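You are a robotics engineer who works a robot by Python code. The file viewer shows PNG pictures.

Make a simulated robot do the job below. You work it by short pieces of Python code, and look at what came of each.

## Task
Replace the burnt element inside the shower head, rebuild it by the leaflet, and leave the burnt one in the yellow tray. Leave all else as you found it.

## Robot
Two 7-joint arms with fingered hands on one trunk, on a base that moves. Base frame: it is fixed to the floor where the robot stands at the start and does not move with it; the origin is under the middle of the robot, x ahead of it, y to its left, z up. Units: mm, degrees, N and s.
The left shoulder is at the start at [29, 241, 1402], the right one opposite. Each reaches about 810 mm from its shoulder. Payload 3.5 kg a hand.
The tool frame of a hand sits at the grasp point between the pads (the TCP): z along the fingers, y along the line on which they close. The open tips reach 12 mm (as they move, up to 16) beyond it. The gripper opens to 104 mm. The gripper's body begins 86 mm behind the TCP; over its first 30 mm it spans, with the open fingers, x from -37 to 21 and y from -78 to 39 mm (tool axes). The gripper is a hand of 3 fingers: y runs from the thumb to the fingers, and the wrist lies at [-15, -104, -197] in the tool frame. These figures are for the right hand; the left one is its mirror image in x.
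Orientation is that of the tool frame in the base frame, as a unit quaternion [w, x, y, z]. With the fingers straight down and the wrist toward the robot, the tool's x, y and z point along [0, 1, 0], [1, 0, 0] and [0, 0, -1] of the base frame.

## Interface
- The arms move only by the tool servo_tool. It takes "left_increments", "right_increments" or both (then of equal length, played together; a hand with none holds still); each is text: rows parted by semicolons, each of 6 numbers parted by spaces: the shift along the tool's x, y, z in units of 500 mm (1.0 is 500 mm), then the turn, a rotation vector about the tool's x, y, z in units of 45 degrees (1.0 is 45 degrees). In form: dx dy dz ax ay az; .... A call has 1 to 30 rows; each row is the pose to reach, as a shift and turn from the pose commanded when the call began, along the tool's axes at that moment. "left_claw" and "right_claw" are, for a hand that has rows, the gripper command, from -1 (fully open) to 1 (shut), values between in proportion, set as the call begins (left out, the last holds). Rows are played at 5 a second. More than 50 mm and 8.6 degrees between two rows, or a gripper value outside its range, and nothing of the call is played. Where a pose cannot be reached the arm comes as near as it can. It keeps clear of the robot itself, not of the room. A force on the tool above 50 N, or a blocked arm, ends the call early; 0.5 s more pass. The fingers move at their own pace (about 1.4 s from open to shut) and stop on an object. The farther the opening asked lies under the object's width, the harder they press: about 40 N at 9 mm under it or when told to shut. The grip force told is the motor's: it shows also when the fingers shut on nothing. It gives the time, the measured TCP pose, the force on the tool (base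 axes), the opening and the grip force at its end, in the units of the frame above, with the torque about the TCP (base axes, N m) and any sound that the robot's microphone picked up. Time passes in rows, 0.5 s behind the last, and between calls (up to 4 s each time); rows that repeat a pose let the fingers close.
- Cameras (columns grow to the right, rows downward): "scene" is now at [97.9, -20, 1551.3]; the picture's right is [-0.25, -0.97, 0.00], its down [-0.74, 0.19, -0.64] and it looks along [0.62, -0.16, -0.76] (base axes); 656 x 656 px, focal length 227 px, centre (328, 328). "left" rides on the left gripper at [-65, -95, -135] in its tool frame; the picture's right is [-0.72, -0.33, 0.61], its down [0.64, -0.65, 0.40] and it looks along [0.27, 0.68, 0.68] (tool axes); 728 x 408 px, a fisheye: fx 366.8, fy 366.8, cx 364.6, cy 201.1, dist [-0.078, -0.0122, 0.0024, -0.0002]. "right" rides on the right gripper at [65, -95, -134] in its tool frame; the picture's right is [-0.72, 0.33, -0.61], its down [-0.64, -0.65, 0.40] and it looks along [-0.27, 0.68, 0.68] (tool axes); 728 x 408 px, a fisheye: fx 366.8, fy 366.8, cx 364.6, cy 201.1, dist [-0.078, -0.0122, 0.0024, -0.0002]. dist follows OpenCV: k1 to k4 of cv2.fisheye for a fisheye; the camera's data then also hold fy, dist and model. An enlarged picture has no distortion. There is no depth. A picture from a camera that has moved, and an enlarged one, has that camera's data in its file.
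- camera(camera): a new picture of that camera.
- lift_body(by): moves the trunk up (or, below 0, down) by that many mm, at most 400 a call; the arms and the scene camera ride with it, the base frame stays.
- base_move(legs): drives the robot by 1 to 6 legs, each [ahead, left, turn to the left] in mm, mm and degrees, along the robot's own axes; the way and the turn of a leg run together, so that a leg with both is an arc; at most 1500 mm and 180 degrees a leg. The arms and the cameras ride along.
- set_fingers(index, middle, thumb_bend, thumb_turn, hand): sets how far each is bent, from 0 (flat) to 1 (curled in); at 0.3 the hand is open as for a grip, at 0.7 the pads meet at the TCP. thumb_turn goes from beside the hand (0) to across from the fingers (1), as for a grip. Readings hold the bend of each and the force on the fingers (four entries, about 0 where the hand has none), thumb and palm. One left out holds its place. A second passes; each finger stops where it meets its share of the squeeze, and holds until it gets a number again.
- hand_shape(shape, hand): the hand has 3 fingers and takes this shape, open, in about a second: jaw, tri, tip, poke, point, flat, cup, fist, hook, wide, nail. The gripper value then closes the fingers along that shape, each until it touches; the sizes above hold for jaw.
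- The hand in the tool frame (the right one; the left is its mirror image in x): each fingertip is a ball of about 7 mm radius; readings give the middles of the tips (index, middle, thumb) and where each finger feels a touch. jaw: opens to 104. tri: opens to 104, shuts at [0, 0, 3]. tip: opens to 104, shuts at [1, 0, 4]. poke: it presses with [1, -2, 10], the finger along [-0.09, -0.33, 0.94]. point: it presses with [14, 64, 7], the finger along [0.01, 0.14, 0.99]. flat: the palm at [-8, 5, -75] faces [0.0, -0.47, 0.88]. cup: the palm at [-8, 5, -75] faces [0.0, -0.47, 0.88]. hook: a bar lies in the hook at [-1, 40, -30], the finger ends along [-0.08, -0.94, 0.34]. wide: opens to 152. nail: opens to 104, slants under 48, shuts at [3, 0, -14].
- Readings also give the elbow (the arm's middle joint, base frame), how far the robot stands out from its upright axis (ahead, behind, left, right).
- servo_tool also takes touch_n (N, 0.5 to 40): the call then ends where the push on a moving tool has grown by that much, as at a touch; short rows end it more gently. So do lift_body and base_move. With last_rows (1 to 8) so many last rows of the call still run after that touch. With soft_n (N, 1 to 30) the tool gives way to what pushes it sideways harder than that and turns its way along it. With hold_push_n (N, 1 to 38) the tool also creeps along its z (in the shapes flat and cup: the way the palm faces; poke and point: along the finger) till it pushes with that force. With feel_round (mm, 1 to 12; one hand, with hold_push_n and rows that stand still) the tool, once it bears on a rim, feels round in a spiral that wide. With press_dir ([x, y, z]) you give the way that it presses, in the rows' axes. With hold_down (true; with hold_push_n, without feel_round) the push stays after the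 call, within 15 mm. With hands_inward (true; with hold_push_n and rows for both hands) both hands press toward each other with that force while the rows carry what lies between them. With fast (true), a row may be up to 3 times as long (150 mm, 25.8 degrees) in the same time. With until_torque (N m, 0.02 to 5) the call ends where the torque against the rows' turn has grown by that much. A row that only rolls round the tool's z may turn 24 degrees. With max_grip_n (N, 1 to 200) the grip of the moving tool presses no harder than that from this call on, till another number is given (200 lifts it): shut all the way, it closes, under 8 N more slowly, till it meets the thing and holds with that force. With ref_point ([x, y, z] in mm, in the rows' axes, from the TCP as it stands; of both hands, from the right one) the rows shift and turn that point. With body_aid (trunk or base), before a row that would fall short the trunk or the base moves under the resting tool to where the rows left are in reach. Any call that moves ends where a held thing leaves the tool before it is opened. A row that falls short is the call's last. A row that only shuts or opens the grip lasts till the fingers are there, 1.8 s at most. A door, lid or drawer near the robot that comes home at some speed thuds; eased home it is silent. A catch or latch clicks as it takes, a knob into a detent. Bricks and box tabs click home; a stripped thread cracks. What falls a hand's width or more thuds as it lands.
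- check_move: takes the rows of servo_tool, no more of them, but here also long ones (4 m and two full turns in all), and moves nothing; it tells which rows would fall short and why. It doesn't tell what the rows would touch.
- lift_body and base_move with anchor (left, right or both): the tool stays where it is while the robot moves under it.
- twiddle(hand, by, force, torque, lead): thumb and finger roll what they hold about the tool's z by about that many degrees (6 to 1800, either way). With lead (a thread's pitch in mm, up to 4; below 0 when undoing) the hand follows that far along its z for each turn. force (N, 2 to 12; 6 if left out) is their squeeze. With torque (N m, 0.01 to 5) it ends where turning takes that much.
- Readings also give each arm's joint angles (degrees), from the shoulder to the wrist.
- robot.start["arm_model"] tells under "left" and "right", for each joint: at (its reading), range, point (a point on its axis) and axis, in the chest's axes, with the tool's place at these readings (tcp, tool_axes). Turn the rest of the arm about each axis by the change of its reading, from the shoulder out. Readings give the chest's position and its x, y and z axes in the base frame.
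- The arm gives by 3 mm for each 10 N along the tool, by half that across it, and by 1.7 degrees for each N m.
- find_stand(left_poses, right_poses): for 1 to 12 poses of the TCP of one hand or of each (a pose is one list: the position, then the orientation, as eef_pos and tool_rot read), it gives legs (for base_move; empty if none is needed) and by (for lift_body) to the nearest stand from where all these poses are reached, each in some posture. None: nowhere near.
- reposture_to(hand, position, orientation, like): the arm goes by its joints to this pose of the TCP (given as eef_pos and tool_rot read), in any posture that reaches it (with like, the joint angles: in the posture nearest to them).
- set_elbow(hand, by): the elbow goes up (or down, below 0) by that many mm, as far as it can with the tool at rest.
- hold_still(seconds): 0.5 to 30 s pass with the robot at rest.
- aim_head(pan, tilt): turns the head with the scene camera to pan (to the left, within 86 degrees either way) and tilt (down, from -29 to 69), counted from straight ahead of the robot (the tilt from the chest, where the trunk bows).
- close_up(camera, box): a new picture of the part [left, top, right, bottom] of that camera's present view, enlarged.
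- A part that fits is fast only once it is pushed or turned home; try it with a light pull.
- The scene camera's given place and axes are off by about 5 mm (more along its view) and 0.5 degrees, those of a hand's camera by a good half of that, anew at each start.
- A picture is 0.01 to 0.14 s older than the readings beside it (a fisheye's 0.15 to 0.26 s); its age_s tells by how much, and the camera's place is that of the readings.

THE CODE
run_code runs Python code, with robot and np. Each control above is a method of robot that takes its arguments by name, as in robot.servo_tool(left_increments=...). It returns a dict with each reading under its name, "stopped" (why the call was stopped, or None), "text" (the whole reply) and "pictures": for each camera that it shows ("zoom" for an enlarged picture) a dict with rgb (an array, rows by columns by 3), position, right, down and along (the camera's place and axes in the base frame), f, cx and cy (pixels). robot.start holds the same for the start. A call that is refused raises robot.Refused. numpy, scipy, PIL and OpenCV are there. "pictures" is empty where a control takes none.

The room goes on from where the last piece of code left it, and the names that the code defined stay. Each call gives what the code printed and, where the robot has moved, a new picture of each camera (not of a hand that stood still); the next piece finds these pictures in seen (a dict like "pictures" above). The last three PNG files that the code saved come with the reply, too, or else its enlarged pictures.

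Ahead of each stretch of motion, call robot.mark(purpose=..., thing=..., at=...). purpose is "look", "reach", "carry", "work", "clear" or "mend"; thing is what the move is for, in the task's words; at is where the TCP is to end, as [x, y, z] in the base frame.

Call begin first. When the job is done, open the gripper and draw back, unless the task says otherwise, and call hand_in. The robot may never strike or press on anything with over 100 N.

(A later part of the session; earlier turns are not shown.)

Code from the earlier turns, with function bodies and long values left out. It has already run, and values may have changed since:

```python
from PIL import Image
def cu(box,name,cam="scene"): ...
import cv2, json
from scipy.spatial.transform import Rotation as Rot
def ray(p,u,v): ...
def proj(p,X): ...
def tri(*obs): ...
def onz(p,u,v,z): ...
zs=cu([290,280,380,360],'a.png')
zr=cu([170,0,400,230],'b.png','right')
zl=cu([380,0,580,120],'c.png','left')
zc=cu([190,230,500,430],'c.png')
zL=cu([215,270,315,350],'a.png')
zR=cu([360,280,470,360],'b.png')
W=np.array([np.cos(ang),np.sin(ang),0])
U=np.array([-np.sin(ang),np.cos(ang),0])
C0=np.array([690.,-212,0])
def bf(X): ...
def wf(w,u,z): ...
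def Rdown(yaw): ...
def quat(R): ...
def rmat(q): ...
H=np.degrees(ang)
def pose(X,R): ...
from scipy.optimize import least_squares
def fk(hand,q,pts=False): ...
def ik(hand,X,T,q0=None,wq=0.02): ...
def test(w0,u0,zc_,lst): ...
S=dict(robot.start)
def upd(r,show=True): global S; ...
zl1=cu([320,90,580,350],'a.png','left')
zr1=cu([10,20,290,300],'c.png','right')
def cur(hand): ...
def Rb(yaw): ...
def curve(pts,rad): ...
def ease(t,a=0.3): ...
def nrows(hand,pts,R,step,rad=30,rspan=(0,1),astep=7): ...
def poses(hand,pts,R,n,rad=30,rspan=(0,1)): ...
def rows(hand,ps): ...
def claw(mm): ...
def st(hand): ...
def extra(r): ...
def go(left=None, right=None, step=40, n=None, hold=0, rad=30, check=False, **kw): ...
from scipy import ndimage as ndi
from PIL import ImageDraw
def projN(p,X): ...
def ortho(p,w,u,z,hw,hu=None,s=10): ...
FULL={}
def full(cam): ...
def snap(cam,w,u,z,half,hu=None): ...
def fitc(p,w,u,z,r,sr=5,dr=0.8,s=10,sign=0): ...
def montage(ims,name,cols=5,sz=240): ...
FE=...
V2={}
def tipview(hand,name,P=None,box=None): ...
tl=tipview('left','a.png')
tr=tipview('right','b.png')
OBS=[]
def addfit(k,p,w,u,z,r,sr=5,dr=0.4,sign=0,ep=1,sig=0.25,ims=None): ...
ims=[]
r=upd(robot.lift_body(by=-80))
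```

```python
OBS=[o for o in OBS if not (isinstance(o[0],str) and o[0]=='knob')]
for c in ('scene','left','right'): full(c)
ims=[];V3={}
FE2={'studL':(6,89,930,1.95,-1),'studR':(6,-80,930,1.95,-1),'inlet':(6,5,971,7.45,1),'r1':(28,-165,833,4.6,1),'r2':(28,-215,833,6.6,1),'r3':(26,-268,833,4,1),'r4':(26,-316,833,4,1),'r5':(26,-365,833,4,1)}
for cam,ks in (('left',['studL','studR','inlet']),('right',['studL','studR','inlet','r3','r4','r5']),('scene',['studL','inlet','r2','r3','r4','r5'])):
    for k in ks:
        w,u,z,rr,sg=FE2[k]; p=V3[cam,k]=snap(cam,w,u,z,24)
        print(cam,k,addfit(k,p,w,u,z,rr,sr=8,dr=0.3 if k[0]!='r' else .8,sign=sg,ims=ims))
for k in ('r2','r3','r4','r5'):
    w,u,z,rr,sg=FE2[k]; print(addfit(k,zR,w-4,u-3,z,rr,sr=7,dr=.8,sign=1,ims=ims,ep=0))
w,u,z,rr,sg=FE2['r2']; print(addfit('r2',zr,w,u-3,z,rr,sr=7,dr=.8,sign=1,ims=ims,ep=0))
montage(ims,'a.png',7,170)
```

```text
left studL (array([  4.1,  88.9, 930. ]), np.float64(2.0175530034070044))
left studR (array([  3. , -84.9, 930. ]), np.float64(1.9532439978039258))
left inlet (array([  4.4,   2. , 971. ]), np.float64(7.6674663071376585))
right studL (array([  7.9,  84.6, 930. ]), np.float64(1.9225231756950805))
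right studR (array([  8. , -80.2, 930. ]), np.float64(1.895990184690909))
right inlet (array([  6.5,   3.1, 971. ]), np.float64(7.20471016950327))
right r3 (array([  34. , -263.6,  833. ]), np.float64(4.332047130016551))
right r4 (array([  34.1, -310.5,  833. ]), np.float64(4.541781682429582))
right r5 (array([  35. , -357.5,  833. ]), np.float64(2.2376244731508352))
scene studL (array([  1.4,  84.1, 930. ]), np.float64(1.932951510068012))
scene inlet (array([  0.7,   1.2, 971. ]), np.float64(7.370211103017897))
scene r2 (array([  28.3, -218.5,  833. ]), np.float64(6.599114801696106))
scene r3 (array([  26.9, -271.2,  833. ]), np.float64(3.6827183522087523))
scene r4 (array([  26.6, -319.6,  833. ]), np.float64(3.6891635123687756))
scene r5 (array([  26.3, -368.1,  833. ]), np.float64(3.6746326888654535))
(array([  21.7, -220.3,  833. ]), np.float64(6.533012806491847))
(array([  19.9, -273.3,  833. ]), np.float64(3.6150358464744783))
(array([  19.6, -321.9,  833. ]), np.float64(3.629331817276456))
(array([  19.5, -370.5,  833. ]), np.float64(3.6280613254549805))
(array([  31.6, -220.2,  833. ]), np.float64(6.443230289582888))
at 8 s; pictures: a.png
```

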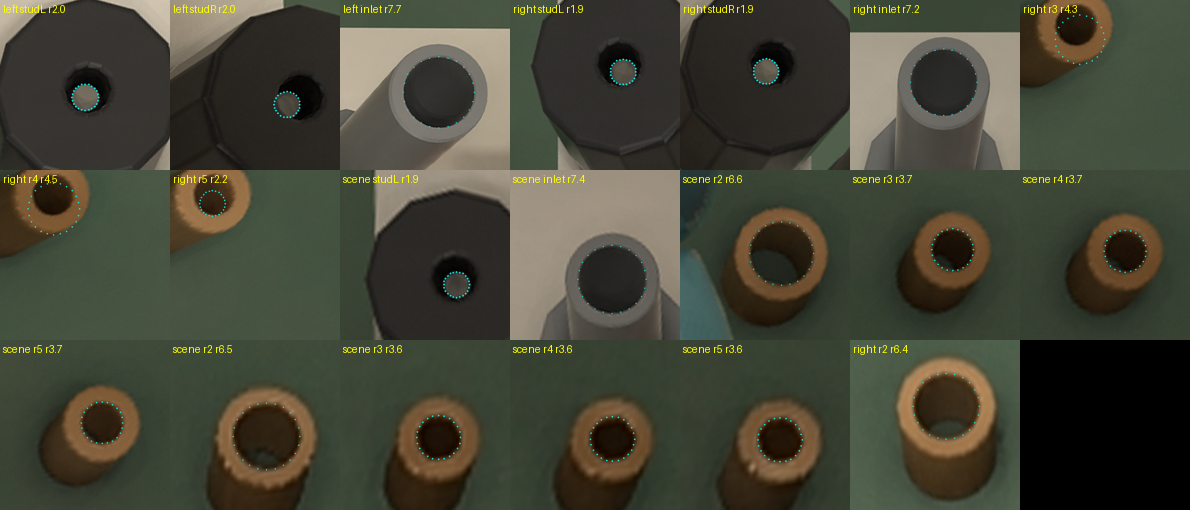

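```python
bad=[id(V3['right',k]) for k in ('r3','r4','r5')]+[id(V3['left','studR'])]
OBS=[o for o in OBS if id(o[1]) not in bad]
for k,(w,u) in dict(r3=(36,-263),r4=(37,-310),r5=(37,-357)).items(): print(addfit(k,V3['right',k],w,u,833,3.6,sr=3,dr=.2,sign=1))
CAL={c:np.zeros(6) for c in ('scene','left','right')}
def corr(p,cal=None,ep=None):
    c=(cal or CAL)[p['cam']]; A=np.stack([p['right'],p['down'],p['along']],1)
    pos=np.array(p['position'])+A@c[:3]; A2=A@Rot.from_rotvec(np.radians(c[3:])).as_matrix()
    if ep is not None:
        Rz=Rot.from_rotvec([0,0,np.radians(ep[2])]).as_matrix(); pos=Rz@pos+[ep[0],ep[1],0]; A2=Rz@A2
    q=dict(p); q.update(position=pos,right=A2[:,0],down=A2[:,1],along=A2[:,2]); return q
def BA(verbose=True):
    global CAL,PT
    ks=sorted({o[0] for o in OBS if isinstance(o[0],str)})
    X0=[]
    for k in ks:
        ob=[(o[1],o[2],o[3]) for o in OBS if isinstance(o[0],str) and o[0]==k]; X0.append(tri(*ob)[0])
    shots=sorted({(o[1]['cam'],)+tuple(np.round(o[1]['position'],0)) for o in OBS if isinstance(o[0],str)})
    def res(x,det=False):
        cal={c:x[6*i:6*i+6] for i,c in enumerate(('scene','left','right'))}; ep=x[18:21]; Xs=dict(zip(ks,x[21:21+3*len(ks)].reshape(-1,3)))
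        sh=dict(zip(shots,x[21+3*len(ks):].reshape(-1,6)))
        R=[];D=[]
        for k,p,u,v,sg,e in OBS:
            c2=dict(cal)
            if isinstance(k,str): c2[p['cam']]=cal[p['cam']]+sh[(p['cam'],)+tuple(np.round(p['position'],0))]
            q=corr(p,c2,ep if e==0 else None); X=Xs[k] if isinstance(k,str) else k
            d=(projN(q,X)-[u,v])*((X-q['position'])@q['along'])/q['f']; R+=list(d/sg); D.append((k if isinstance(k,str) else 'tip',p['cam'],e,np.round(d,2)))
        pr=np.r_[cal['scene']/[4,4,6,.4,.4,.4],cal['left']/[2.2,2.2,3.5,.25,.25,.25],cal['right']/[2.2,2.2,3.5,.25,.25,.25],ep/[2,2,.2],(x[21+3*len(ks):].reshape(-1,6)/[.3,.3,.3,.06,.06,.06]).ravel()]
        return (cal,Xs,D,ep,sh) if det else np.r_[R,pr]
    s=least_squares(res,np.r_[np.zeros(21),np.ravel(X0),np.zeros(6*len(shots))],loss='soft_l1',f_scale=2)
    cal,Xs,D,ep,sh=res(s.x,True); CAL=cal; PT={k:bf(v) for k,v in Xs.items()}
    cov=np.linalg.inv(s.jac.T@s.jac); sd=np.sqrt(np.diag(cov))
    with np.printoptions(precision=2):
        print('cost',s.cost,'ep',ep)
        for i,c in enumerate(cal): print(c,cal[c],'sd',sd[6*i:6*i+6])
        for i,k in enumerate(ks): print(k,PT[k],sd[21+3*i:24+3*i])
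        if verbose:
            for d in D:
                if np.abs(d[3]).max()>0.3: print(d)
            for k,v in sh.items(): print(k[0],v)
BA()
```

```text
(array([  36.6, -262.9,  833. ]), np.float64(3.601507806326242))
(array([  36.6, -310.3,  833. ]), np.float64(3.578969199390598))
(array([  36.6, -357.8,  833. ]), np.float64(3.5948504946465505))
cost 29.957712374139152 ep [ 0.97  0.78 -0.02]
scene [-4.41 -2.66 -8.89  0.14  0.09 -0.11] sd [1.84 2.11 1.65 0.16 0.14 0.14]
left [ 1.21  1.15  7.66  0.15  0.01 -0.21] sd [0.64 0.63 1.21 0.13 0.15 0.11]
right [-1.44 -0.59 -8.34 -0.46  0.13  0.03] sd [0.66 0.66 1.14 0.16 0.15 0.11]
inlet [  7.     5.41 967.84] [0.77 0.61 1.08]
r1 [  37.55 -166.34  823.84] [1.14 0.94 1.48]
r2 [  37.24 -221.17  824.02] [1.02 1.   1.46]
r3 [  37.37 -276.34  821.82] [1.17 1.2  1.67]
r4 [  37.12 -326.45  821.95] [1.23 1.31 1.74]
r5 [  36.8  -376.43  822.22] [1.29 1.44 1.82]
studL [  7.58  90.14 926.1 ] [0.89 0.61 1.29]
studR [  6.17 -80.72 927.46] [0.8  0.71 1.18]
('tip', 'left', 1, array([ 0.28, -0.83]))
('tip', 'left', 1, array([0.35, 0.3 ]))
('tip', 'left', 1, array([-0.77,  1.68]))
('tip', 'right', 1, array([-0.31, -0.36]))
('tip', 'right', 1, array([0.45, 0.11]))
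left [-0.07 -0.   -0.08  0.02  0.02 -0.03]
left [-0.09 -0.04  0.25 -0.01 -0.07  0.04]
left [-0.18  0.25  0.23 -0.04 -0.04  0.01]
left [ 0.45 -0.3  -0.32  0.06  0.1  -0.04]
right [ 0.11 -0.07  0.    0.02  0.02  0.03]
right [-0.43 -0.3   0.07  0.04 -0.05  0.01]
right [ 0.26  0.46 -0.12 -0.1   0.04 -0.04]
scene [-0.02  0.05  0.01 -0.02 -0.   -0.01]
scene [-0.02 -0.04  0.    0.02 -0.01  0.01]
scene [ 0.02 -0.02 -0.03  0.01  0.02 -0.  ]
at 8 s; pictures: none, as the robot has not moved
```

```python
def grid(im,w,u,hw,hu,s,g=10):
    I=Image.fromarray(im); d=ImageDraw.Draw(I,'RGBA')
    for a in np.arange(np.ceil((w-hw)/g)*g,w+hw,g):
        y=(w+hw-a)*s; d.line([0,y,I.size[0],y],fill=(0,255,255,60)); d.text((1,y-10),'%d'%a,fill=(255,255,0))
    for a in np.arange(np.ceil((u-hu)/g)*g,u+hu,g):
        x=(u+hu-a)*s; d.line([x,0,x,I.size[1]],fill=(0,255,255,60)); d.text((x+1,I.size[1]-12),'%d'%a,fill=(255,255,0))
    return I
def og(p,w,u,z,hw,hu=None,s=10,g=10,gain=1): 
    hu=hu or hw; im=ortho(corr(p),w,u,z,hw,hu,s)
    if gain!=1: im=(255*(im/255.)**(1/gain)).astype(np.uint8)
    return grid(im,w,u,hw,hu,s,g)
def hcat(ims,name):
    M=Image.new('RGB',(sum(i.size[0] for i in ims),max(i.size[1] for i in ims))); x=0
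    for i in ims: M.paste(i,(x,0)); x+=i.size[0]
    M.save(name)
def zscan(pa,pb,w,u,hw,hu,zs_,s=6):
    out=[]
    for z in zs_:
        a=cv2.cvtColor(ortho(corr(pa),w,u,z,hw,hu,s),cv2.COLOR_RGB2GRAY).astype(np.float32); b=cv2.cvtColor(ortho(corr(pb),w,u,z,hw,hu,s),cv2.COLOR_RGB2GRAY).astype(np.float32)
        a=ndi.gaussian_filter(a,1)-ndi.gaussian_filter(a,8); b=ndi.gaussian_filter(b,1)-ndi.gaussian_filter(b,8)
        out.append((a*b).sum()/np.sqrt((a*a).sum()*(b*b).sum()))
    i=int(np.argmax(out)); return zs_[i],round(float(out[i]),2)
kl=snap('left',-29,-41,930,26); kr=snap('right',-29,-41,930,26)
tl_=snap('left',-35,45,912,26); tr_=snap('right',-35,45,912,26); ts_=snap('scene',-35,45,912,26)
print('cover z',zscan(tl_,tr_,-33,48,10,20,np.arange(900,925,.25)),zscan(tl_,ts_,-33,48,10,20,np.arange(900,925,.25)))
hcat([og(kl,-29,-41,930,22,s=9,gain=1.5),og(kr,-29,-41,930,22,s=9,gain=1.5),og(V2['scene','knob'],-29,-41,930,22,s=9,gain=1.5)],'a.png')
hcat([og(V3['left','studL'],7,90,928,22,s=9,gain=2),og(V3['right','studL'],7,90,928,22,s=9,gain=2),og(V3['right','studR'],7,-81,928,22,s=9,gain=2)],'b.png')
```

```text
cover z (np.float64(913.5), 0.95) (np.float64(915.0), 0.05)
at 8 s; pictures: a.png, b.png
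```

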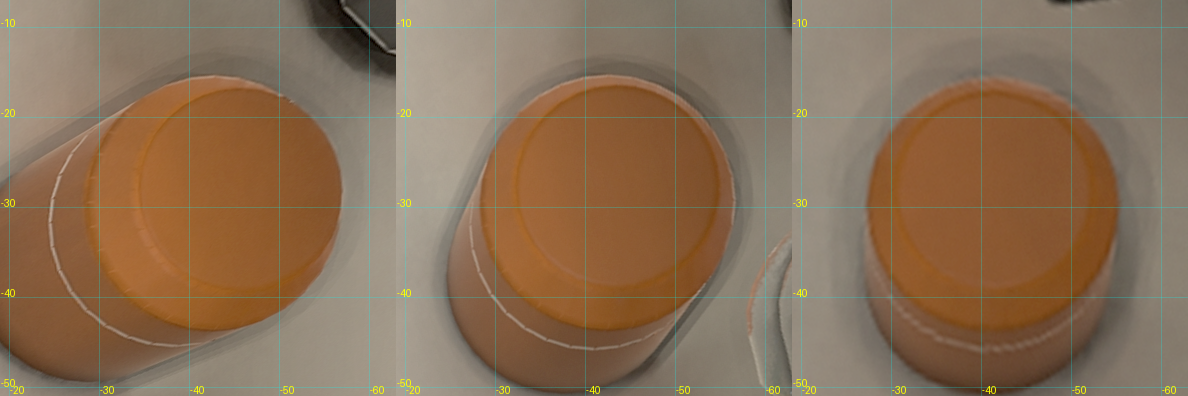

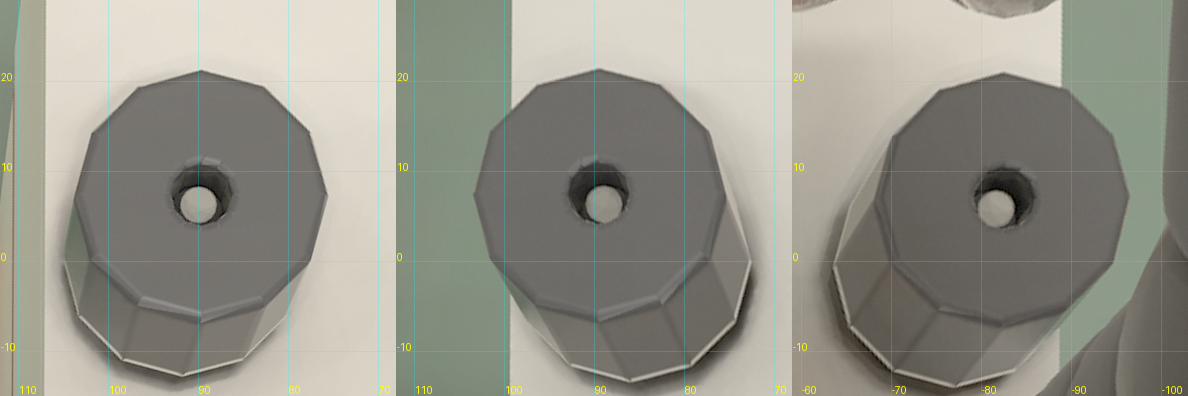

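```python
def grip(hand,mm,maxn=None,n=1,**kw):
    a={hand+'_increments':';'.join(['0 0 0 0 0 0']*n),hand+'_claw':claw(mm)}
    if maxn: a['max_grip_n']=maxn
    r=upd(robot.servo_tool(**a,**kw)); extra(r); st(hand); print('  tips',S[hand+'_fingertips']); return r
def mark(p,t,w,u,z): robot.mark(purpose=p,thing=t,at=[float(v) for v in wf(w,u,z)])
mark("reach","orange knob",-29.3,-39.3,928)
go(right=dict(pts=[wf(-29.3,-39.3,955),wf(-29.3,-39.3,928)],R=Rb(0)),step=18)
grip('right',0,20)
KNOB_G=cur('right')
```

```text
> right joints allow a turn about the tool's z of: [30.0, -240.0]
right t=9.0 bf [-29.6 -39.2 927.1] yaw 0.2 zdir(w,u) 0.0 0.0 F(w,u,z) [-0.4  0.   2. ] T [0.0, 0.0, -0.01] open 43.0 grip 0.0 ff [0.0, 0.0, 0.1, 0.1, 0.0, 0.0]
  > right_touch: [[4.2, 11.4, 1.7], [-7.4, 11.0, 1.1], [-1.1, -13.9, 1.6]]
  > right joints allow a turn about the tool's z of: [30.0, -240.0]
right t=10.5 bf [-29.9 -39.1 926.8] yaw 0.2 zdir(w,u) 0.0 0.0 F(w,u,z) [-0.6 -0.  -0.8] T [0.01, -0.03, 0.0] open 22.0 grip 12.5 ff [4.4, 1.8, 0.0, 0.0, 6.6, 0.0]
  tips [[5.2, 15.0, 3.6], [-10.4, 16.0, 3.5], [0.8, -19.8, 2.5]]
at 10 s; pictures: scene, right
```

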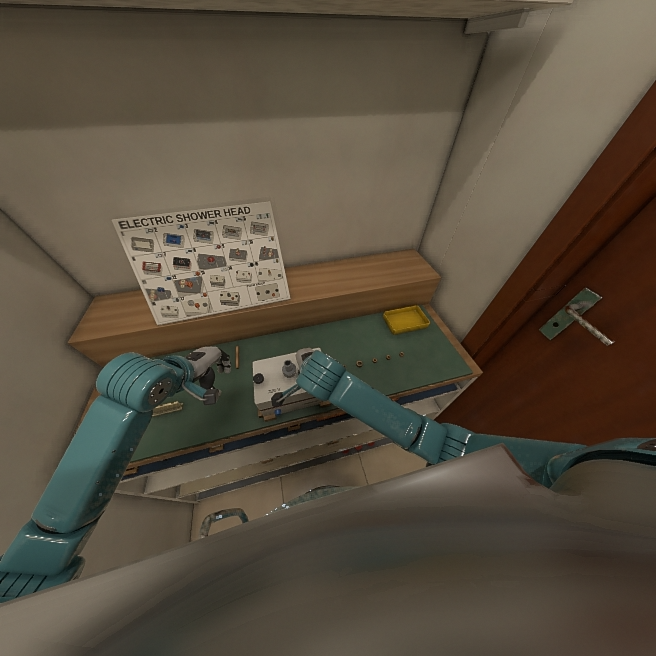

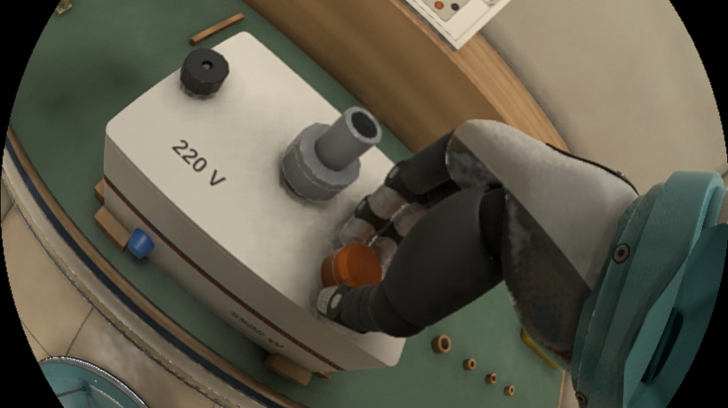

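```python
def addstd(cam,ks,ims=None):
    full(cam)
    for k in ks:
        w,u,z=PT[k]; rr,sg={'studL':(1.97,-1),'studR':(1.97,-1),'inlet':(7.5,1),'r1':(4.7,1),'r2':(6.7,1),'r3':(3.7,1),'r4':(3.7,1),'r5':(3.7,1)}[k]
        p=snap(cam,w,u,z,22); X,r_,I=fitc(corr(p),w,u,z,rr,2.5,0.2,sign=sg); uv=projN(corr(p),wf(*X))
        OBS.append((k,p,uv[0],uv[1],0.25,1)); print(cam,k,np.round(X-PT[k],2),round(r_,2))
        if ims is not None: ims.append((k,I))
ims=[]; addstd('right',['studL','inlet','r2','r3','r4','r5'],ims); montage(ims,'a.png',6,150)
KNOB_G=cur('right')
mark("work","orange knob",-29.9,-39.1,957)
X,R=cur('right')
r=go(right=dict(pts=[X+[0,0,30]]),n=7,touch_n=14); print(S['right_fingertips'])
```

```text
right studL [ 0.1 -0.4  0. ] 1.93
right inlet [ 0.4 -0.8  0. ] 7.56
right r2 [-0.2 -1.5  0. ] 6.81
right r3 [-0.4 -2.2  0. ] 3.81
right r4 [-0.3 -2.7  0. ] 3.82
right r5 [-0.3 -3.2  0. ] 3.81
  > right_touch: [[5.4, 10.0, 3.3], [-9.5, 11.7, 2.5], [-1.3, -13.8, 1.7]]
  > right joints allow a turn about the tool's z of: [30.0, -240.0]
  > heard: pop
right t=12.3 bf [-28.5 -40.2 957.1] yaw 0.2 zdir(w,u) 0.0 0.0 F(w,u,z) [-0.2  0.8  0. ] T [0.01, -0.01, 0.0] open 18.3 grip 19.7 ff [11.4, 7.2, 0.0, 0.0, 18.0, 0.0]
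[[6.2, 14.3, 3.4], [-10.5, 14.9, 4.3], [0.0, -17.9, 3.7]]
at 12 s; pictures: scene, right, a.png
```

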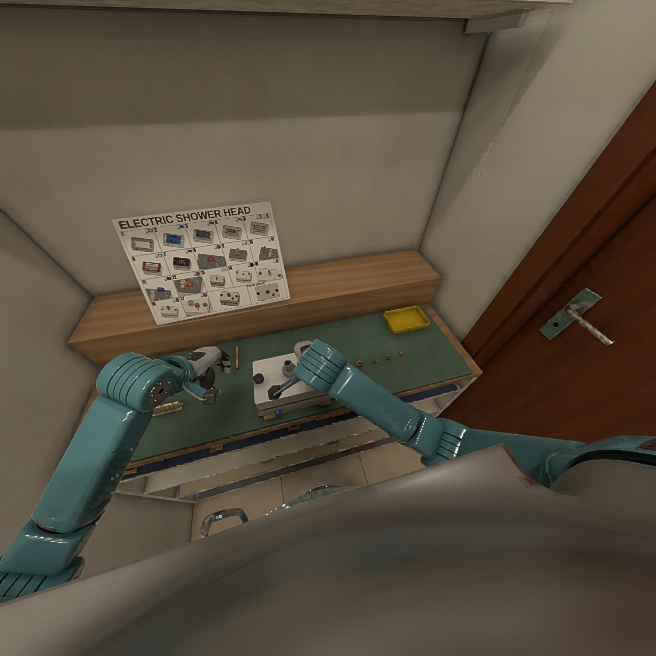

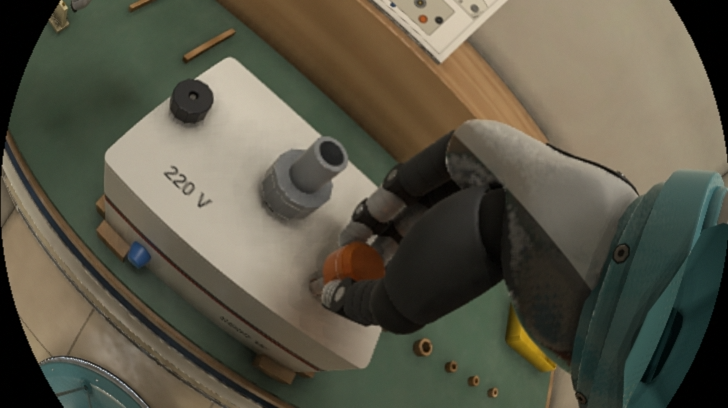

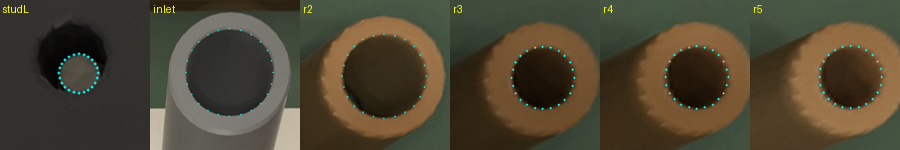

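```python
ims=[]; addstd('right',['studL','inlet','r2','r3','r4','r5'],ims); full('left'); full('scene'); BA(False)
k1=cu([290,215,400,325],'a.png','right'); k1['cam']='right'; KNOB_H=(k1,cur('right'))
sl=snap('left',-30,-40,922,24); Image.fromarray(sl['rgb']).save('b.png')
ra=snap('right',37,-221,815,22); rs=snap('scene',37,-221,815,22)
hcat([og(ra,37,-221,813,24,s=8,gain=1.5),og(rs,37,-221,813,24,s=8,gain=1.5),og(sl,-30,-40,913.5,24,s=8)],'c.png')
```

```text
right studL [ 1.7 -0.6  0. ] 2.0
right inlet [ 2.2 -1.9  0. ] 7.66
right r2 [ 0.7 -3.1  0. ] 6.82
right r3 [ 0.5 -3.8  0. ] 3.82
right r4 [ 0.4 -4.3  0. ] 3.83
right r5 [ 0.3 -4.7  0. ] 3.81
cost 41.388202044392386 ep [1.28 0.34 0.01]
scene [-3.98 -2.86 -8.95  0.13  0.07 -0.13] sd [1.79 2.03 1.6  0.16 0.14 0.13]
left [ 1.18  0.83  6.9   0.14  0.01 -0.23] sd [0.62 0.61 1.17 0.12 0.14 0.11]
right [-1.64 -0.51 -8.64 -0.41  0.15 -0.  ] sd [0.6  0.55 1.09 0.13 0.13 0.1 ]
inlet [  6.45   5.11 968.8 ] [0.73 0.61 1.01]
r1 [  36.86 -166.27  825.33] [1.03 0.92 1.36]
r2 [  36.51 -220.94  825.6 ] [0.89 0.95 1.27]
r3 [  36.26 -275.84  823.9 ] [0.96 1.09 1.36]
r4 [  35.96 -325.74  824.17] [1.01 1.18 1.41]
r5 [  35.62 -375.54  824.51] [1.07 1.28 1.47]
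studL [  6.99  89.73 927.12] [0.85 0.59 1.2 ]
studR [  5.59 -80.85 928.56] [0.73 0.7  1.1 ]
at 12 s; pictures: a.png, b.png, c.png
```

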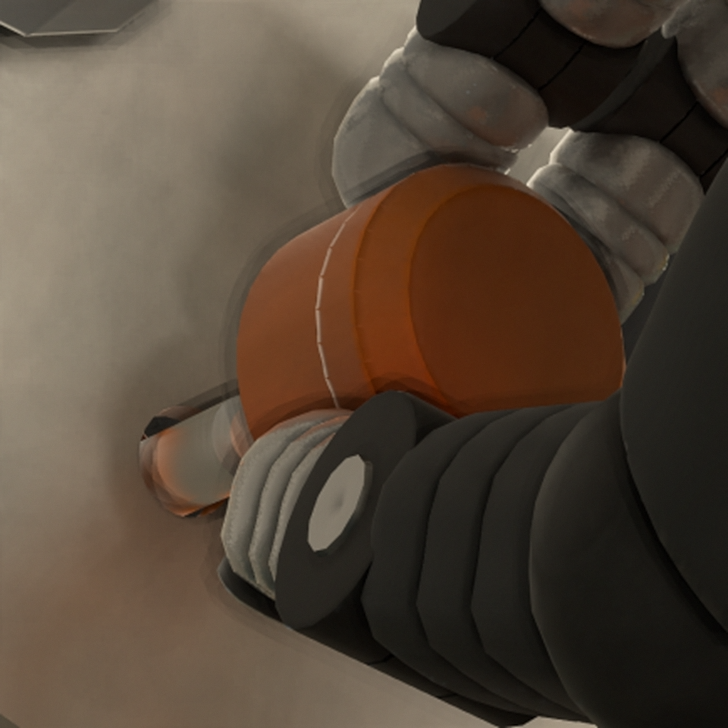

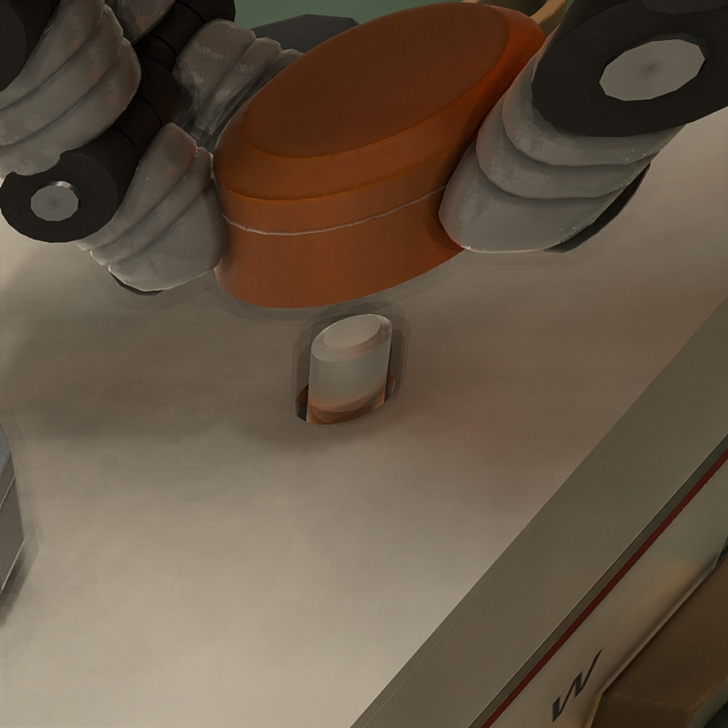

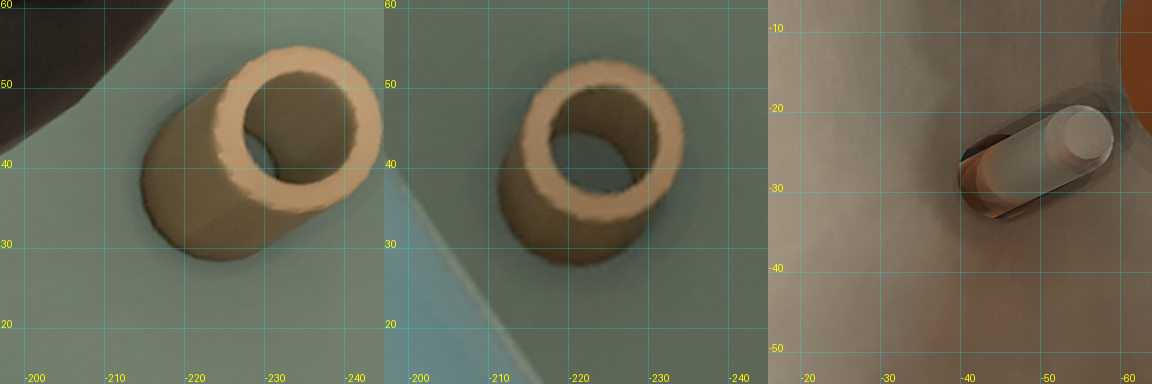

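```python
def meas(hand): return np.array(S[hand+'_eef_pos'],float),rmat(S[hand+'_tool_rot'])
CMD={'left':meas('left'),'right':(wf(-29.4,-39.4,957.4),Rb(0.1))}
def cur(hand): return CMD[hand]
def sync(hand): CMD[hand]=meas(hand)
def st(hand):
    X,R=meas(hand); y=R[:,1]; yaw=np.degrees(np.arctan2(y[1],y[0]))-H; z=R[:,2]
    print(hand,'t=%.1f'%S['clock'],'bf',bf(X),'cmd',bf(CMD[hand][0]),'yaw %.1f'%yaw,'zdir(w,u) %.1f %.1f'%(np.degrees(z@W),np.degrees(z@U)),'F(w,u,z)',np.array([np.dot(S[hand+'_contact_force'],a) for a in (W,U,[0,0,1])]),'T',S[hand+'_ft_torque'],'open',S[hand+'_gripper_width'],'grip',S[hand+'_grip_force'],'ff',S[hand+'_finger forces'])
def extra(r):
    known=('clock','left_','right_','trunk travel','robot x','stands out','chest ','head pan','left joints allow','right joints allow')
    for l in r['text'].split('\n'):
        if not l.startswith(known) or '_touch' in l: print('  >',l)
def go(left=None,right=None,step=40,n=None,hold=0,rad=30,check=False,**kw):
    hs={h:d for h,d in (('left',left),('right',right)) if d}
    if n is None: n=max(nrows(h,d['pts'],d.get('R'),step,rad,d.get('rspan',(0,1))) for h,d in hs.items())
    a={};end={}
    for h,d in hs.items():
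        ps=poses(h,d['pts'],d.get('R'),n,rad,d.get('rspan',(0,1))); ps+=[ps[-1]]*hold
        a[h+'_increments']=rows(h,ps); end[h]=ps[-1]
        if d.get('mm') is not None and not check: a[h+'_claw']=claw(d['mm'])
    if check: 
        print(n,robot.check_move(**a)['text']); return
    r=upd(robot.servo_tool(**a,**kw)); extra(r)
    for h in hs:
        if r['stopped'] or 'hold_push_n' in kw or 'soft_n' in kw:
            X,R=meas(h)
            if 'touch_n' in kw and not ('hold_push_n' in kw or 'soft_n' in kw): CMD[h]=(np.r_[end[h][0][:2],X[2]] if np.linalg.norm(end[h][0][:2]-X[:2])<2.5 else X,end[h][1])
            else: CMD[h]=(X,R)
        else: CMD[h]=end[h]
        st(h)
    return r
mark("carry","orange knob",-35,-175,827)
go(right=dict(pts=[wf(-35,-175,960),wf(-35,-175,836)],R=Rb(0)),rad=45)
r=go(right=dict(pts=[wf(-35,-175,821)]),n=6,touch_n=2.0)
```

```text
> right_touch: [[5.0, 11.3, 2.9], [-8.6, 10.9, 3.1], [-1.2, -14.4, 2.0]]
right t=14.5 bf [ -34.7 -174.   834.3] cmd [ -35. -175.  836.] yaw 0.2 zdir(w,u) 0.0 0.0 F(w,u,z) [0.1 0.7 0.7] T [-0.03, 0.01, -0.01] open 18.3 grip 19.9 ff [11.4, 7.4, 0.1, 0.1, 17.7, 0.0]
STOPPED: stopped in row 6 (right hand): the force on the tool changed by as much as was asked; the commanded pose now lies on the row's line, as far along as the tool got
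  > right_touch: [[4.6, 11.2, 3.1], [-9.3, 11.4, 2.7], [-1.1, -14.0, 1.5]]
  > stopped in row 6 (right hand): the force on the tool changed by as much as was asked; the commanded pose now lies on the row's line, as far along as the tool got
right t=16.2 bf [ -33.6 -174.6  823.3] cmd [ -35.  -175.   823.3] yaw 0.2 zdir(w,u) 0.0 0.0 F(w,u,z) [ 0.2 -0.8  0.1] T [0.01, -0.01, 0.01] open 18.2 grip 20.2 ff [11.4, 8.1, 0.1, 0.0, 18.2, 0.1]
at 16 s; pictures: scene, right
```

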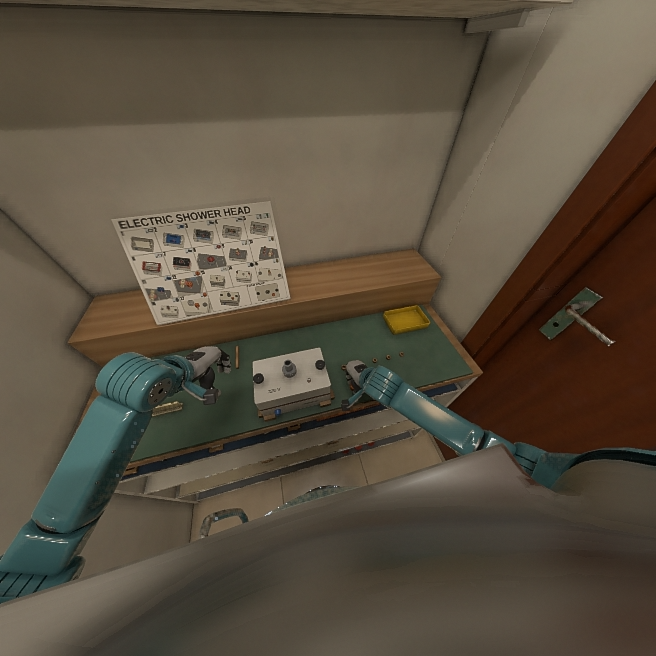

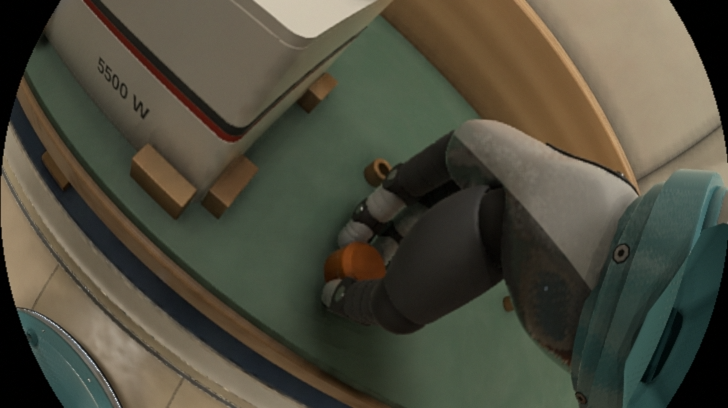

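```python
KNOB_P=CMD['right']
mark("clear","orange knob",-35,-175,860)
grip('right',42)
mark("reach","right nut",5.6,-81,965)
go(right=dict(pts=[wf(-35,-175,965),wf(5.6,-81,965)],R=Rb(15),rspan=(0.2,1)),rad=45)
r=upd(robot.hand_shape(shape='tip',hand='right')); extra(r); st('right'); print(S['right_fingertips'])
```

```text
> right_touch: [-, [-6.6, 28.0, 12.0], -]
right t=17.5 bf [ -33.6 -174.6  823.3] cmd [ -35.  -175.   823.3] yaw 0.2 zdir(w,u) 0.0 0.0 F(w,u,z) [0.1 0.8 0.8] T [-0.03, 0.01, 0.02] open 43.9 grip 0.1 ff [0.4, 0.3, 0.0, 0.0, 0.0, 0.1]
  tips [[6.2, 28.8, 4.0], [-11.6, 29.1, 4.4], [-0.5, -31.2, 3.0]]
right t=19.7 bf [  7.3 -80.5 966.4] cmd [  5.6 -81.  965. ] yaw 15.0 zdir(w,u) -0.1 -0.2 F(w,u,z) [ 0.6 -0.1  0.8] T [0.03, 0.0, 0.01] open 41.9 grip 0.1 ff [0.0, 0.0, 0.0, 0.0, 0.0, 0.1]
right t=20.6 bf [  7.3 -81.  966.1] cmd [  5.6 -81.  965. ] yaw 15.0 zdir(w,u) -0.1 -0.1 F(w,u,z) [-0.5 -0.5  0.2] T [0.01, -0.03, -0.04] open 91.9 grip 0.1 ff [0.1, 0.0, 0.1, 0.0, 0.0, 0.0]
[[-0.4, 57.6, 2.1], [-8.2, -4.6, -42.9], [0.5, -58.8, 1.8]]
at 21 s; pictures: scene, right
```

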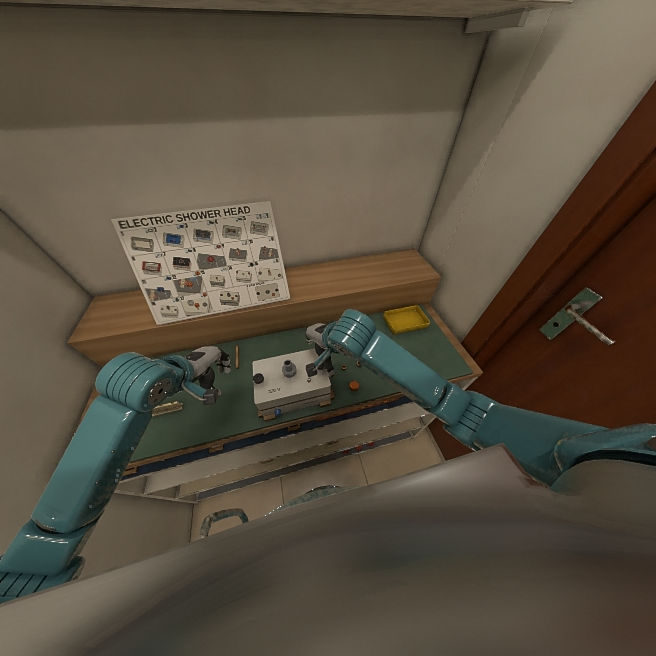

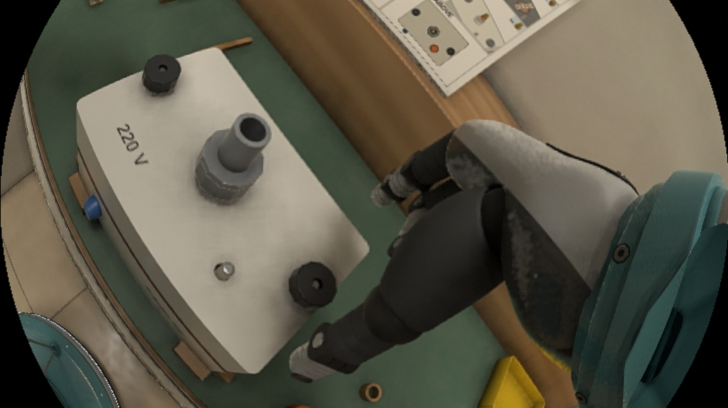

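```python
def BA(verbose=False):
    global CAL,PT,SH
    ks=sorted({o[0] for o in OBS if isinstance(o[0],str)})
    X0=[wf(*PT[k]) if k in PT else tri(*[(corr(o[1]),o[2],o[3]) for o in OBS if isinstance(o[0],str) and o[0]==k])[0] for k in ks]
    key=lambda p:(p['cam'],)+tuple(np.round(p['position'],0))
    shots=sorted({key(o[1]) for o in OBS if isinstance(o[0],str)})
    sg_sh=np.array([[.3,.3,.3,.05,.05,.05] if s[0]=='scene' else [.7,.7,.7,.1,.1,.1] for s in shots])
    def res(x,det=False):
        cal={c:x[6*i:6*i+6] for i,c in enumerate(('scene','left','right'))}; ep=x[18:21]; Xs=dict(zip(ks,x[21:21+3*len(ks)].reshape(-1,3)))
        sh=dict(zip(shots,x[21+3*len(ks):].reshape(-1,6)))
        R=[];D=[];cache={}
        for k,p,u,v,sg,e in OBS:
            kk=(key(p),isinstance(k,str))
            if kk not in cache:
                c2=dict(cal)
                if isinstance(k,str): c2[p['cam']]=cal[p['cam']]+sh[kk[0]]
                q=corr(p,c2,ep if e==0 else None); cache[kk]=(q['position'],np.stack([q['right'],q['down'],q['along']]))
            o,A=cache[kk]; X=Xs[k] if isinstance(k,str) else k; c=A@(X-o)
            d=c[:2]-c[2]*np.array([u-p['cx'],v-p['cy']])/p['f']; R+=list(d/sg)
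            if det: D.append((k if isinstance(k,str) else 'tip',p['cam'],e,np.round(d,2)))
        pr=np.r_[cal['scene']/[4,4,7,.4,.4,.4],cal['left']/[2.2,2.2,5,.25,.25,.25],cal['right']/[2.2,2.2,5,.25,.25,.25],ep/[2,2,.2],(x[21+3*len(ks):].reshape(-1,6)/sg_sh).ravel()]
        return (cal,Xs,D,ep,sh) if det else np.r_[R,pr]
    s=least_squares(res,np.r_[CAL['scene'],CAL['left'],CAL['right'],np.zeros(3),np.ravel(X0),np.zeros(6*len(shots))],loss='soft_l1',f_scale=2,max_nfev=15)
    cal,Xs,D,ep,SH=res(s.x,True); CAL=cal; PT={k:bf(v) for k,v in Xs.items()}
    sd=np.sqrt(np.diag(np.linalg.inv(s.jac.T@s.jac)))
    with np.printoptions(precision=2):
        print('cost %.1f'%s.cost,'ep',ep)
        for i,c in enumerate(cal): print(c,cal[c],'sd',sd[6*i:6*i+6])
        print({k:PT[k] for k in ks})
        if verbose:
            for d in D:
                if np.abs(d[3]).max()>0.3: print(d)
            for k,v in SH.items(): print(k[0],v)
RS={'studL':(1.97,-1),'studR':(1.97,-1),'inlet':(7.5,1),'r1':(4.7,1),'r2':(6.7,1),'r3':(3.7,1),'r4':(3.7,1),'r5':(3.7,1)}
def addstd(cam,ks,ims=None,add=True,sr=3):
    full(cam); out=[]
    for k in ks:
        w,u,z=PT[k]; rr,sg=RS[k]
        p=snap(cam,w,u,z,max(16,rr+8)); X,r_,I=fitc(corr(p),w,u,z,rr,sr,0.2,sign=sg); uv=projN(corr(p),wf(*X))
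        o=(k,p,uv[0],uv[1],0.2,1); out.append(o); print(' ',cam,k,np.round(X-PT[k],2),round(r_,2))
        if add: OBS.append(o)
        if ims is not None: ims.append((k,I))
    return out
def truepose(hand,obs):
    # true TCP pose from features; also returns the per-shot corrected calibration
    X,R=meas(hand)
    def f(x):
        D=Rot.from_rotvec(np.radians(x[3:])).as_matrix(); out=[]
        for k,p,u,v,sg,e in obs:
            q=corr(p); o=X+x[:3]+D@(q['position']-X); A=np.stack([q['right'],q['down'],q['along']])@D.T; c=A@(wf(*PT[k])-o)
            out+=list((c[:2]-c[2]*np.array([u-p['cx'],v-p['cy']])/p['f'])/sg)
        return np.r_[out,x[:3]/0.8,x[3:]/0.15]
    s=least_squares(f,np.zeros(6),loss='soft_l1'); x=s.x
    Xt=X+x[:3]; Rt=Rot.from_rotvec(np.radians(x[3:])).as_matrix()@R
    print('  true',bf(Xt),'cmd',bf(CMD[hand][0]),'read',bf(X),'drot',np.round(x[3:],2),'cost %.1f'%s.cost); return Xt,Rt
ims=[]; ob=addstd('right',['studL','studR','inlet','r1'],ims); addstd('scene',['studL','inlet','r1','r2'],ims); montage(ims,'a.png',8,140)
BA(True); Xt,Rt=truepose('right',ob)
```

```text
right studL [-0.1  0.   0. ] 1.94
  right studR [-0.3  0.9  0. ] 1.97
  right inlet [-0.6  0.3  0. ] 7.46
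  right r1 [3.  1.4 0. ] 4.92
  scene studL [-0.2  0.2  0. ] 1.98
  scene inlet [-0.2  0.3  0. ] 7.53
  scene r1 [-0.1  0.6  0. ] 4.82
  scene r2 [-0.   0.4  0. ] 6.8
cost 36.2 ep [0.84 0.29 0.04]
scene [-2.9  -1.26 -9.1   0.24 -0.03 -0.  ] sd [1.63 1.78 1.68 0.14 0.13 0.14]
left [ 2.02  0.84  5.97  0.12 -0.25 -0.11] sd [0.67 0.68 1.33 0.15 0.15 0.12]
right [-0.73 -0.91 -9.08 -0.48 -0.08  0.06] sd [0.61 0.61 1.26 0.15 0.14 0.12]
{'inlet': array([  5.69,   5.47, 969.49]), 'r1': array([  37.84, -165.49,  823.93]), 'r2': array([  36.52, -220.24,  825.02]), 'r3': array([  36.13, -275.06,  823.23]), 'r4': array([  35.88, -325.  ,  823.33]), 'r5': array([  35.58, -374.83,  823.5 ]), 'studL': array([  6.27,  89.99, 928.13]), 'studR': array([  4.77, -80.2 , 928.97])}
('tip', 'left', 1, array([ 0.32, -0.74]))
('tip', 'left', 1, array([0.54, 0.3 ]))
('tip', 'left', 1, array([-1.  ,  1.28]))
('tip', 'right', 1, array([0.45, 0.08]))
('studR', 'right', 1, array([ 0.35, -0.3 ]))
('r1', 'right', 1, array([-0.36,  0.3 ]))
left [-0.3  -0.03 -0.25  0.04  0.   -0.02]
left [ 0.07  0.11  1.06 -0.04 -0.11  0.03]
left [-0.3   0.06  0.29 -0.01 -0.03 -0.01]
left [ 0.85 -0.6  -0.76  0.06  0.08 -0.03]
right [ 0.52 -0.27 -0.15  0.04  0.08  0.03]
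right [-0.43 -0.28  0.01  0.01  0.03 -0.02]
right [ 0.77  0.89 -0.33 -0.11  0.06 -0.01]
right [ 0.54 -0.37 -0.79 -0.26 -0.13  0.14]
right [-1.54  0.21  0.74  0.08 -0.03 -0.1 ]
right [-0.19 -0.16  0.33  0.09 -0.03 -0.01]
scene [-0.01  0.04  0.02 -0.01 -0.   -0.  ]
scene [-0.01 -0.01 -0.    0.   -0.    0.  ]
scene [ 0.02 -0.02 -0.01  0.01  0.   -0.  ]
scene [-0.01 -0.02 -0.03 -0.    0.    0.  ]
  true [  6.8 -81.2 966.5] cmd [  5.6 -81.  965. ] read [  7.3 -81.  966.1] drot [ 0.2  0.5 -0.1] cost 5.2
at 25 s; pictures: a.png
```

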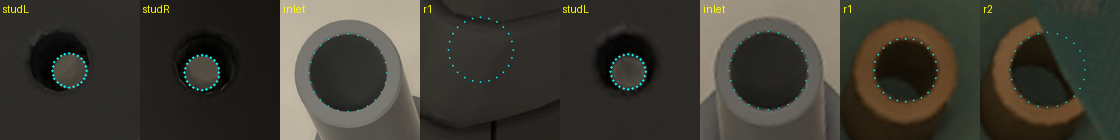

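```python
OBS=[o for o in OBS if o is not ob[3]]; BA(); Xt,Rt=truepose('right',ob[:3])
off=bf(Xt)-bf(CMD['right'][0]); print(off)
t=PT['studR'].copy(); t[2]=928.0; t-=off*np.array([1,1,.5]); print(t)
mark("reach","right nut",*t)
go(right=dict(pts=[wf(t[0],t[1],950),wf(*t)],mm=40),n=5)
print(S['right_fingertips'])
cu([270,190,420,340],'a.png','right')
```

```text
cost 34.2 ep [ 0.12 -0.01  0.07]
scene [-2.92 -1.28 -9.17  0.25 -0.03  0.  ] sd [1.62 1.79 1.67 0.14 0.13 0.14]
left [ 2.11  0.75  6.07  0.11 -0.27 -0.13] sd [0.68 0.68 1.32 0.15 0.16 0.12]
right [-0.87 -0.74 -9.15 -0.42 -0.05  0.03] sd [0.62 0.62 1.26 0.15 0.14 0.12]
{'inlet': array([  5.75,   5.52, 969.46]), 'r1': array([  37.63, -165.52,  823.94]), 'r2': array([  36.44, -220.29,  825.08]), 'r3': array([  36.13, -275.09,  823.27]), 'r4': array([  35.9 , -325.02,  823.35]), 'r5': array([  35.63, -374.85,  823.49]), 'studL': array([  6.32,  90.05, 928.12]), 'studR': array([  4.98, -80.11, 929.03])}
  true [  7.  -81.3 966.5] cmd [  5.6 -81.  965. ] read [  7.3 -81.  966.1] drot [0. 0. 0.] cost 0.3
[ 1.4 -0.3  1.5]
[  3.5 -79.8 927.2]
  > right_touch: [[1.0, 15.1, 3.9], -, -]
right t=26.4 bf [  3.9 -79.5 927.8] cmd [  3.5 -79.8 927.2] yaw 15.0 zdir(w,u) -0.1 -0.1 F(w,u,z) [ 0.3  0.  -0.1] T [0.0, 0.0, -0.01] open 36.0 grip 0.1 ff [1.3, 0.0, 0.0, 0.0, 0.0, 0.0]
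[[1.0, 21.1, 3.0], [-8.3, -3.4, -49.1], [1.1, -22.9, 2.5]]
at 26 s; pictures: scene, right, a.png
```

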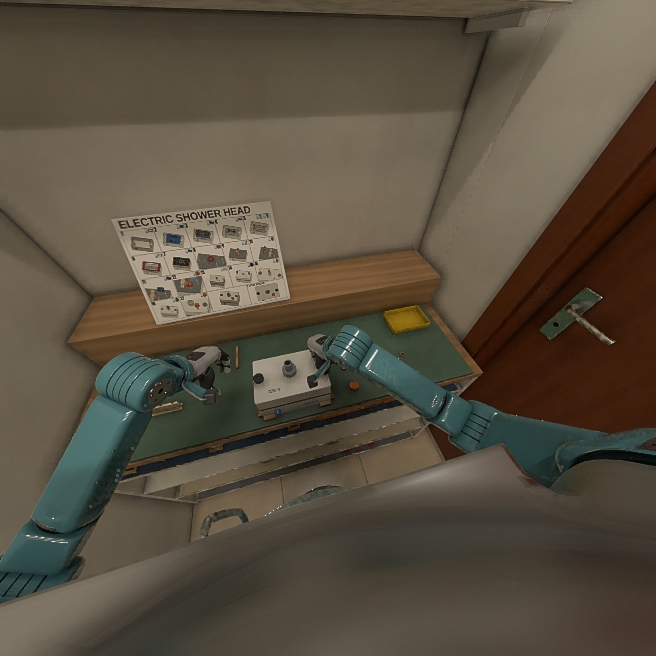

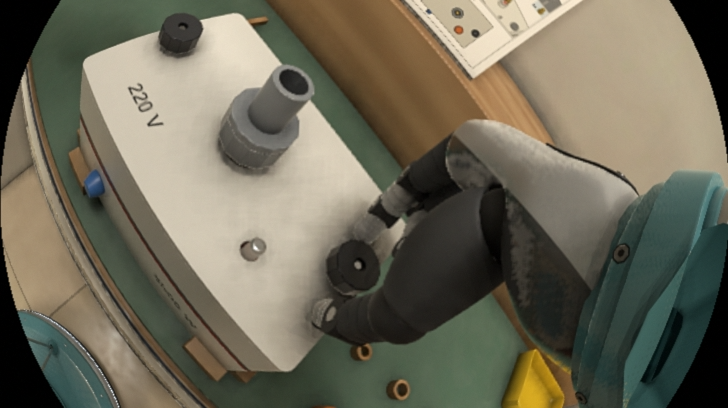

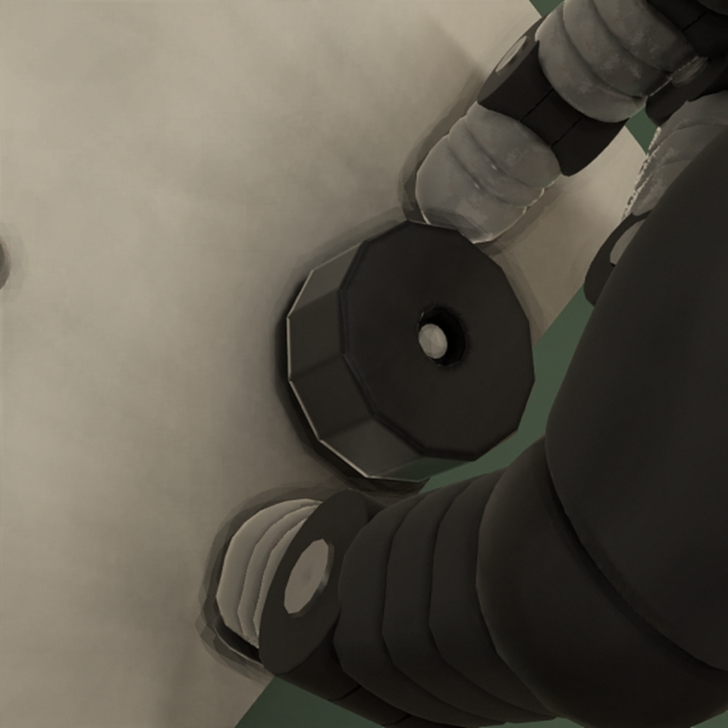

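```python
ob=addstd('right',['studL','studR','inlet']); Xt,Rt=truepose('right',ob); NUTR_G=(Xt,Rt); n0=snap('right',5,-80,925,22)
mark("work","right nut",5,-80,931)
r=upd(robot.twiddle(hand='right',by=-360,force=8,lead=-2)); print(r['text']); st('right')
full('right'); n1=snap('right',5,-80,925,22)
hcat([og(n0,5,-80,930.5,22,s=10,gain=2),og(n1,5,-80,930.5,22,s=10,gain=2)],'a.png')
```

```text
right studL [-0.9  0.1  0. ] 1.87
  right studR [-0.6  0.1  0. ] 1.97
  right inlet [-0.9  0.1  0. ] 7.46
  true [  4.6 -79.6 927.8] cmd [  3.5 -79.8 927.2] read [  3.9 -79.5 927.8] drot [ 0.   0.  -0.1] cost 0.5
clock: 52.8
left_eef_pos: [746.1, -57.6, 981.1]
left_tool_rot: [-0.001, 0.898, 0.44, 0.001]
left_contact_force: [-0.1, 0.8, 0.6]
left_mean force: [0.02, 0.07, 0.02]
left_ft_torque: [0.0, 0.01, 0.03]
left_gripper_width: 44.6
left_grip_force: 0.1
left_shape: jaw
left_bend: [0.54, 0.53, 0.52, 1.0]
left_finger forces: [0.0, 0.0, 0.0, 0.0, 0.0, 0.0]
left_fingertips: [[-6.1, 29.5, 4.2], [11.1, 28.4, 4.7], [0.5, -30.2, 3.4]]
left_joint angles: [16.2, 26.4, -26.0, 124.7, 18.5, -87.0, 23.3]
left_elbow: [552.2, 239.4, 1057.6]
right_eef_pos: [663.9, -290.2, 930.1]
right_tool_rot: [0.005, -0.658, 0.753, -0.001]
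right_contact_force: [-0.2, -0.4, -0.2]
right_mean force: [0.07, -0.12, -0.36]
right_ft_torque: [0.01, -0.03, -0.01]
right_gripper_width: 34.3
right_grip_force: 0.0
right_shape: tip
right_bend: [0.55, 0.93, 0.57, 1.0]
right_finger forces: [0.1, 0.0, 0.0, 0.1, 0.0, 0.1]
right_fingertips: [[0.3, 25.9, 5.2], [-9.8, -4.1, -47.5], [0.1, -26.2, 2.9]]
right_joint angles: [67.1, -3.2, -75.0, 37.9, 77.5, -112.2, -153.4]
right_elbow: [499.2, -345.4, 1194.9]
trunk travel left (down, up): [-415.0, 339.0]
robot x, y, heading: [292.8, -46.8, -23.2]
stands out: [596.0, 240.0, 434.0, 296.0]
chest position: [310.4, -51.8, 1320.9]
chest axes: [[0.9186, -0.3914, -0.0542], [0.392, 0.92, 0.0], [0.0498, -0.0212, 0.9985]]
head pan, tilt: [-14.6, 49.9]
fingers rolled: -360.0
strokes: 3
right t=52.8 bf [  6.3 -82.2 930.1] cmd [  3.5 -79.8 927.2] yaw 195.1 zdir(w,u) 0.4 0.5 F(w,u,z) [-0.  -0.4 -0.2] T [0.01, -0.03, -0.01] open 34.3 grip 0.0 ff [0.1, 0.0, 0.0, 0.1, 0.0, 0.1]
at 53 s; pictures: scene, right, a.png
```

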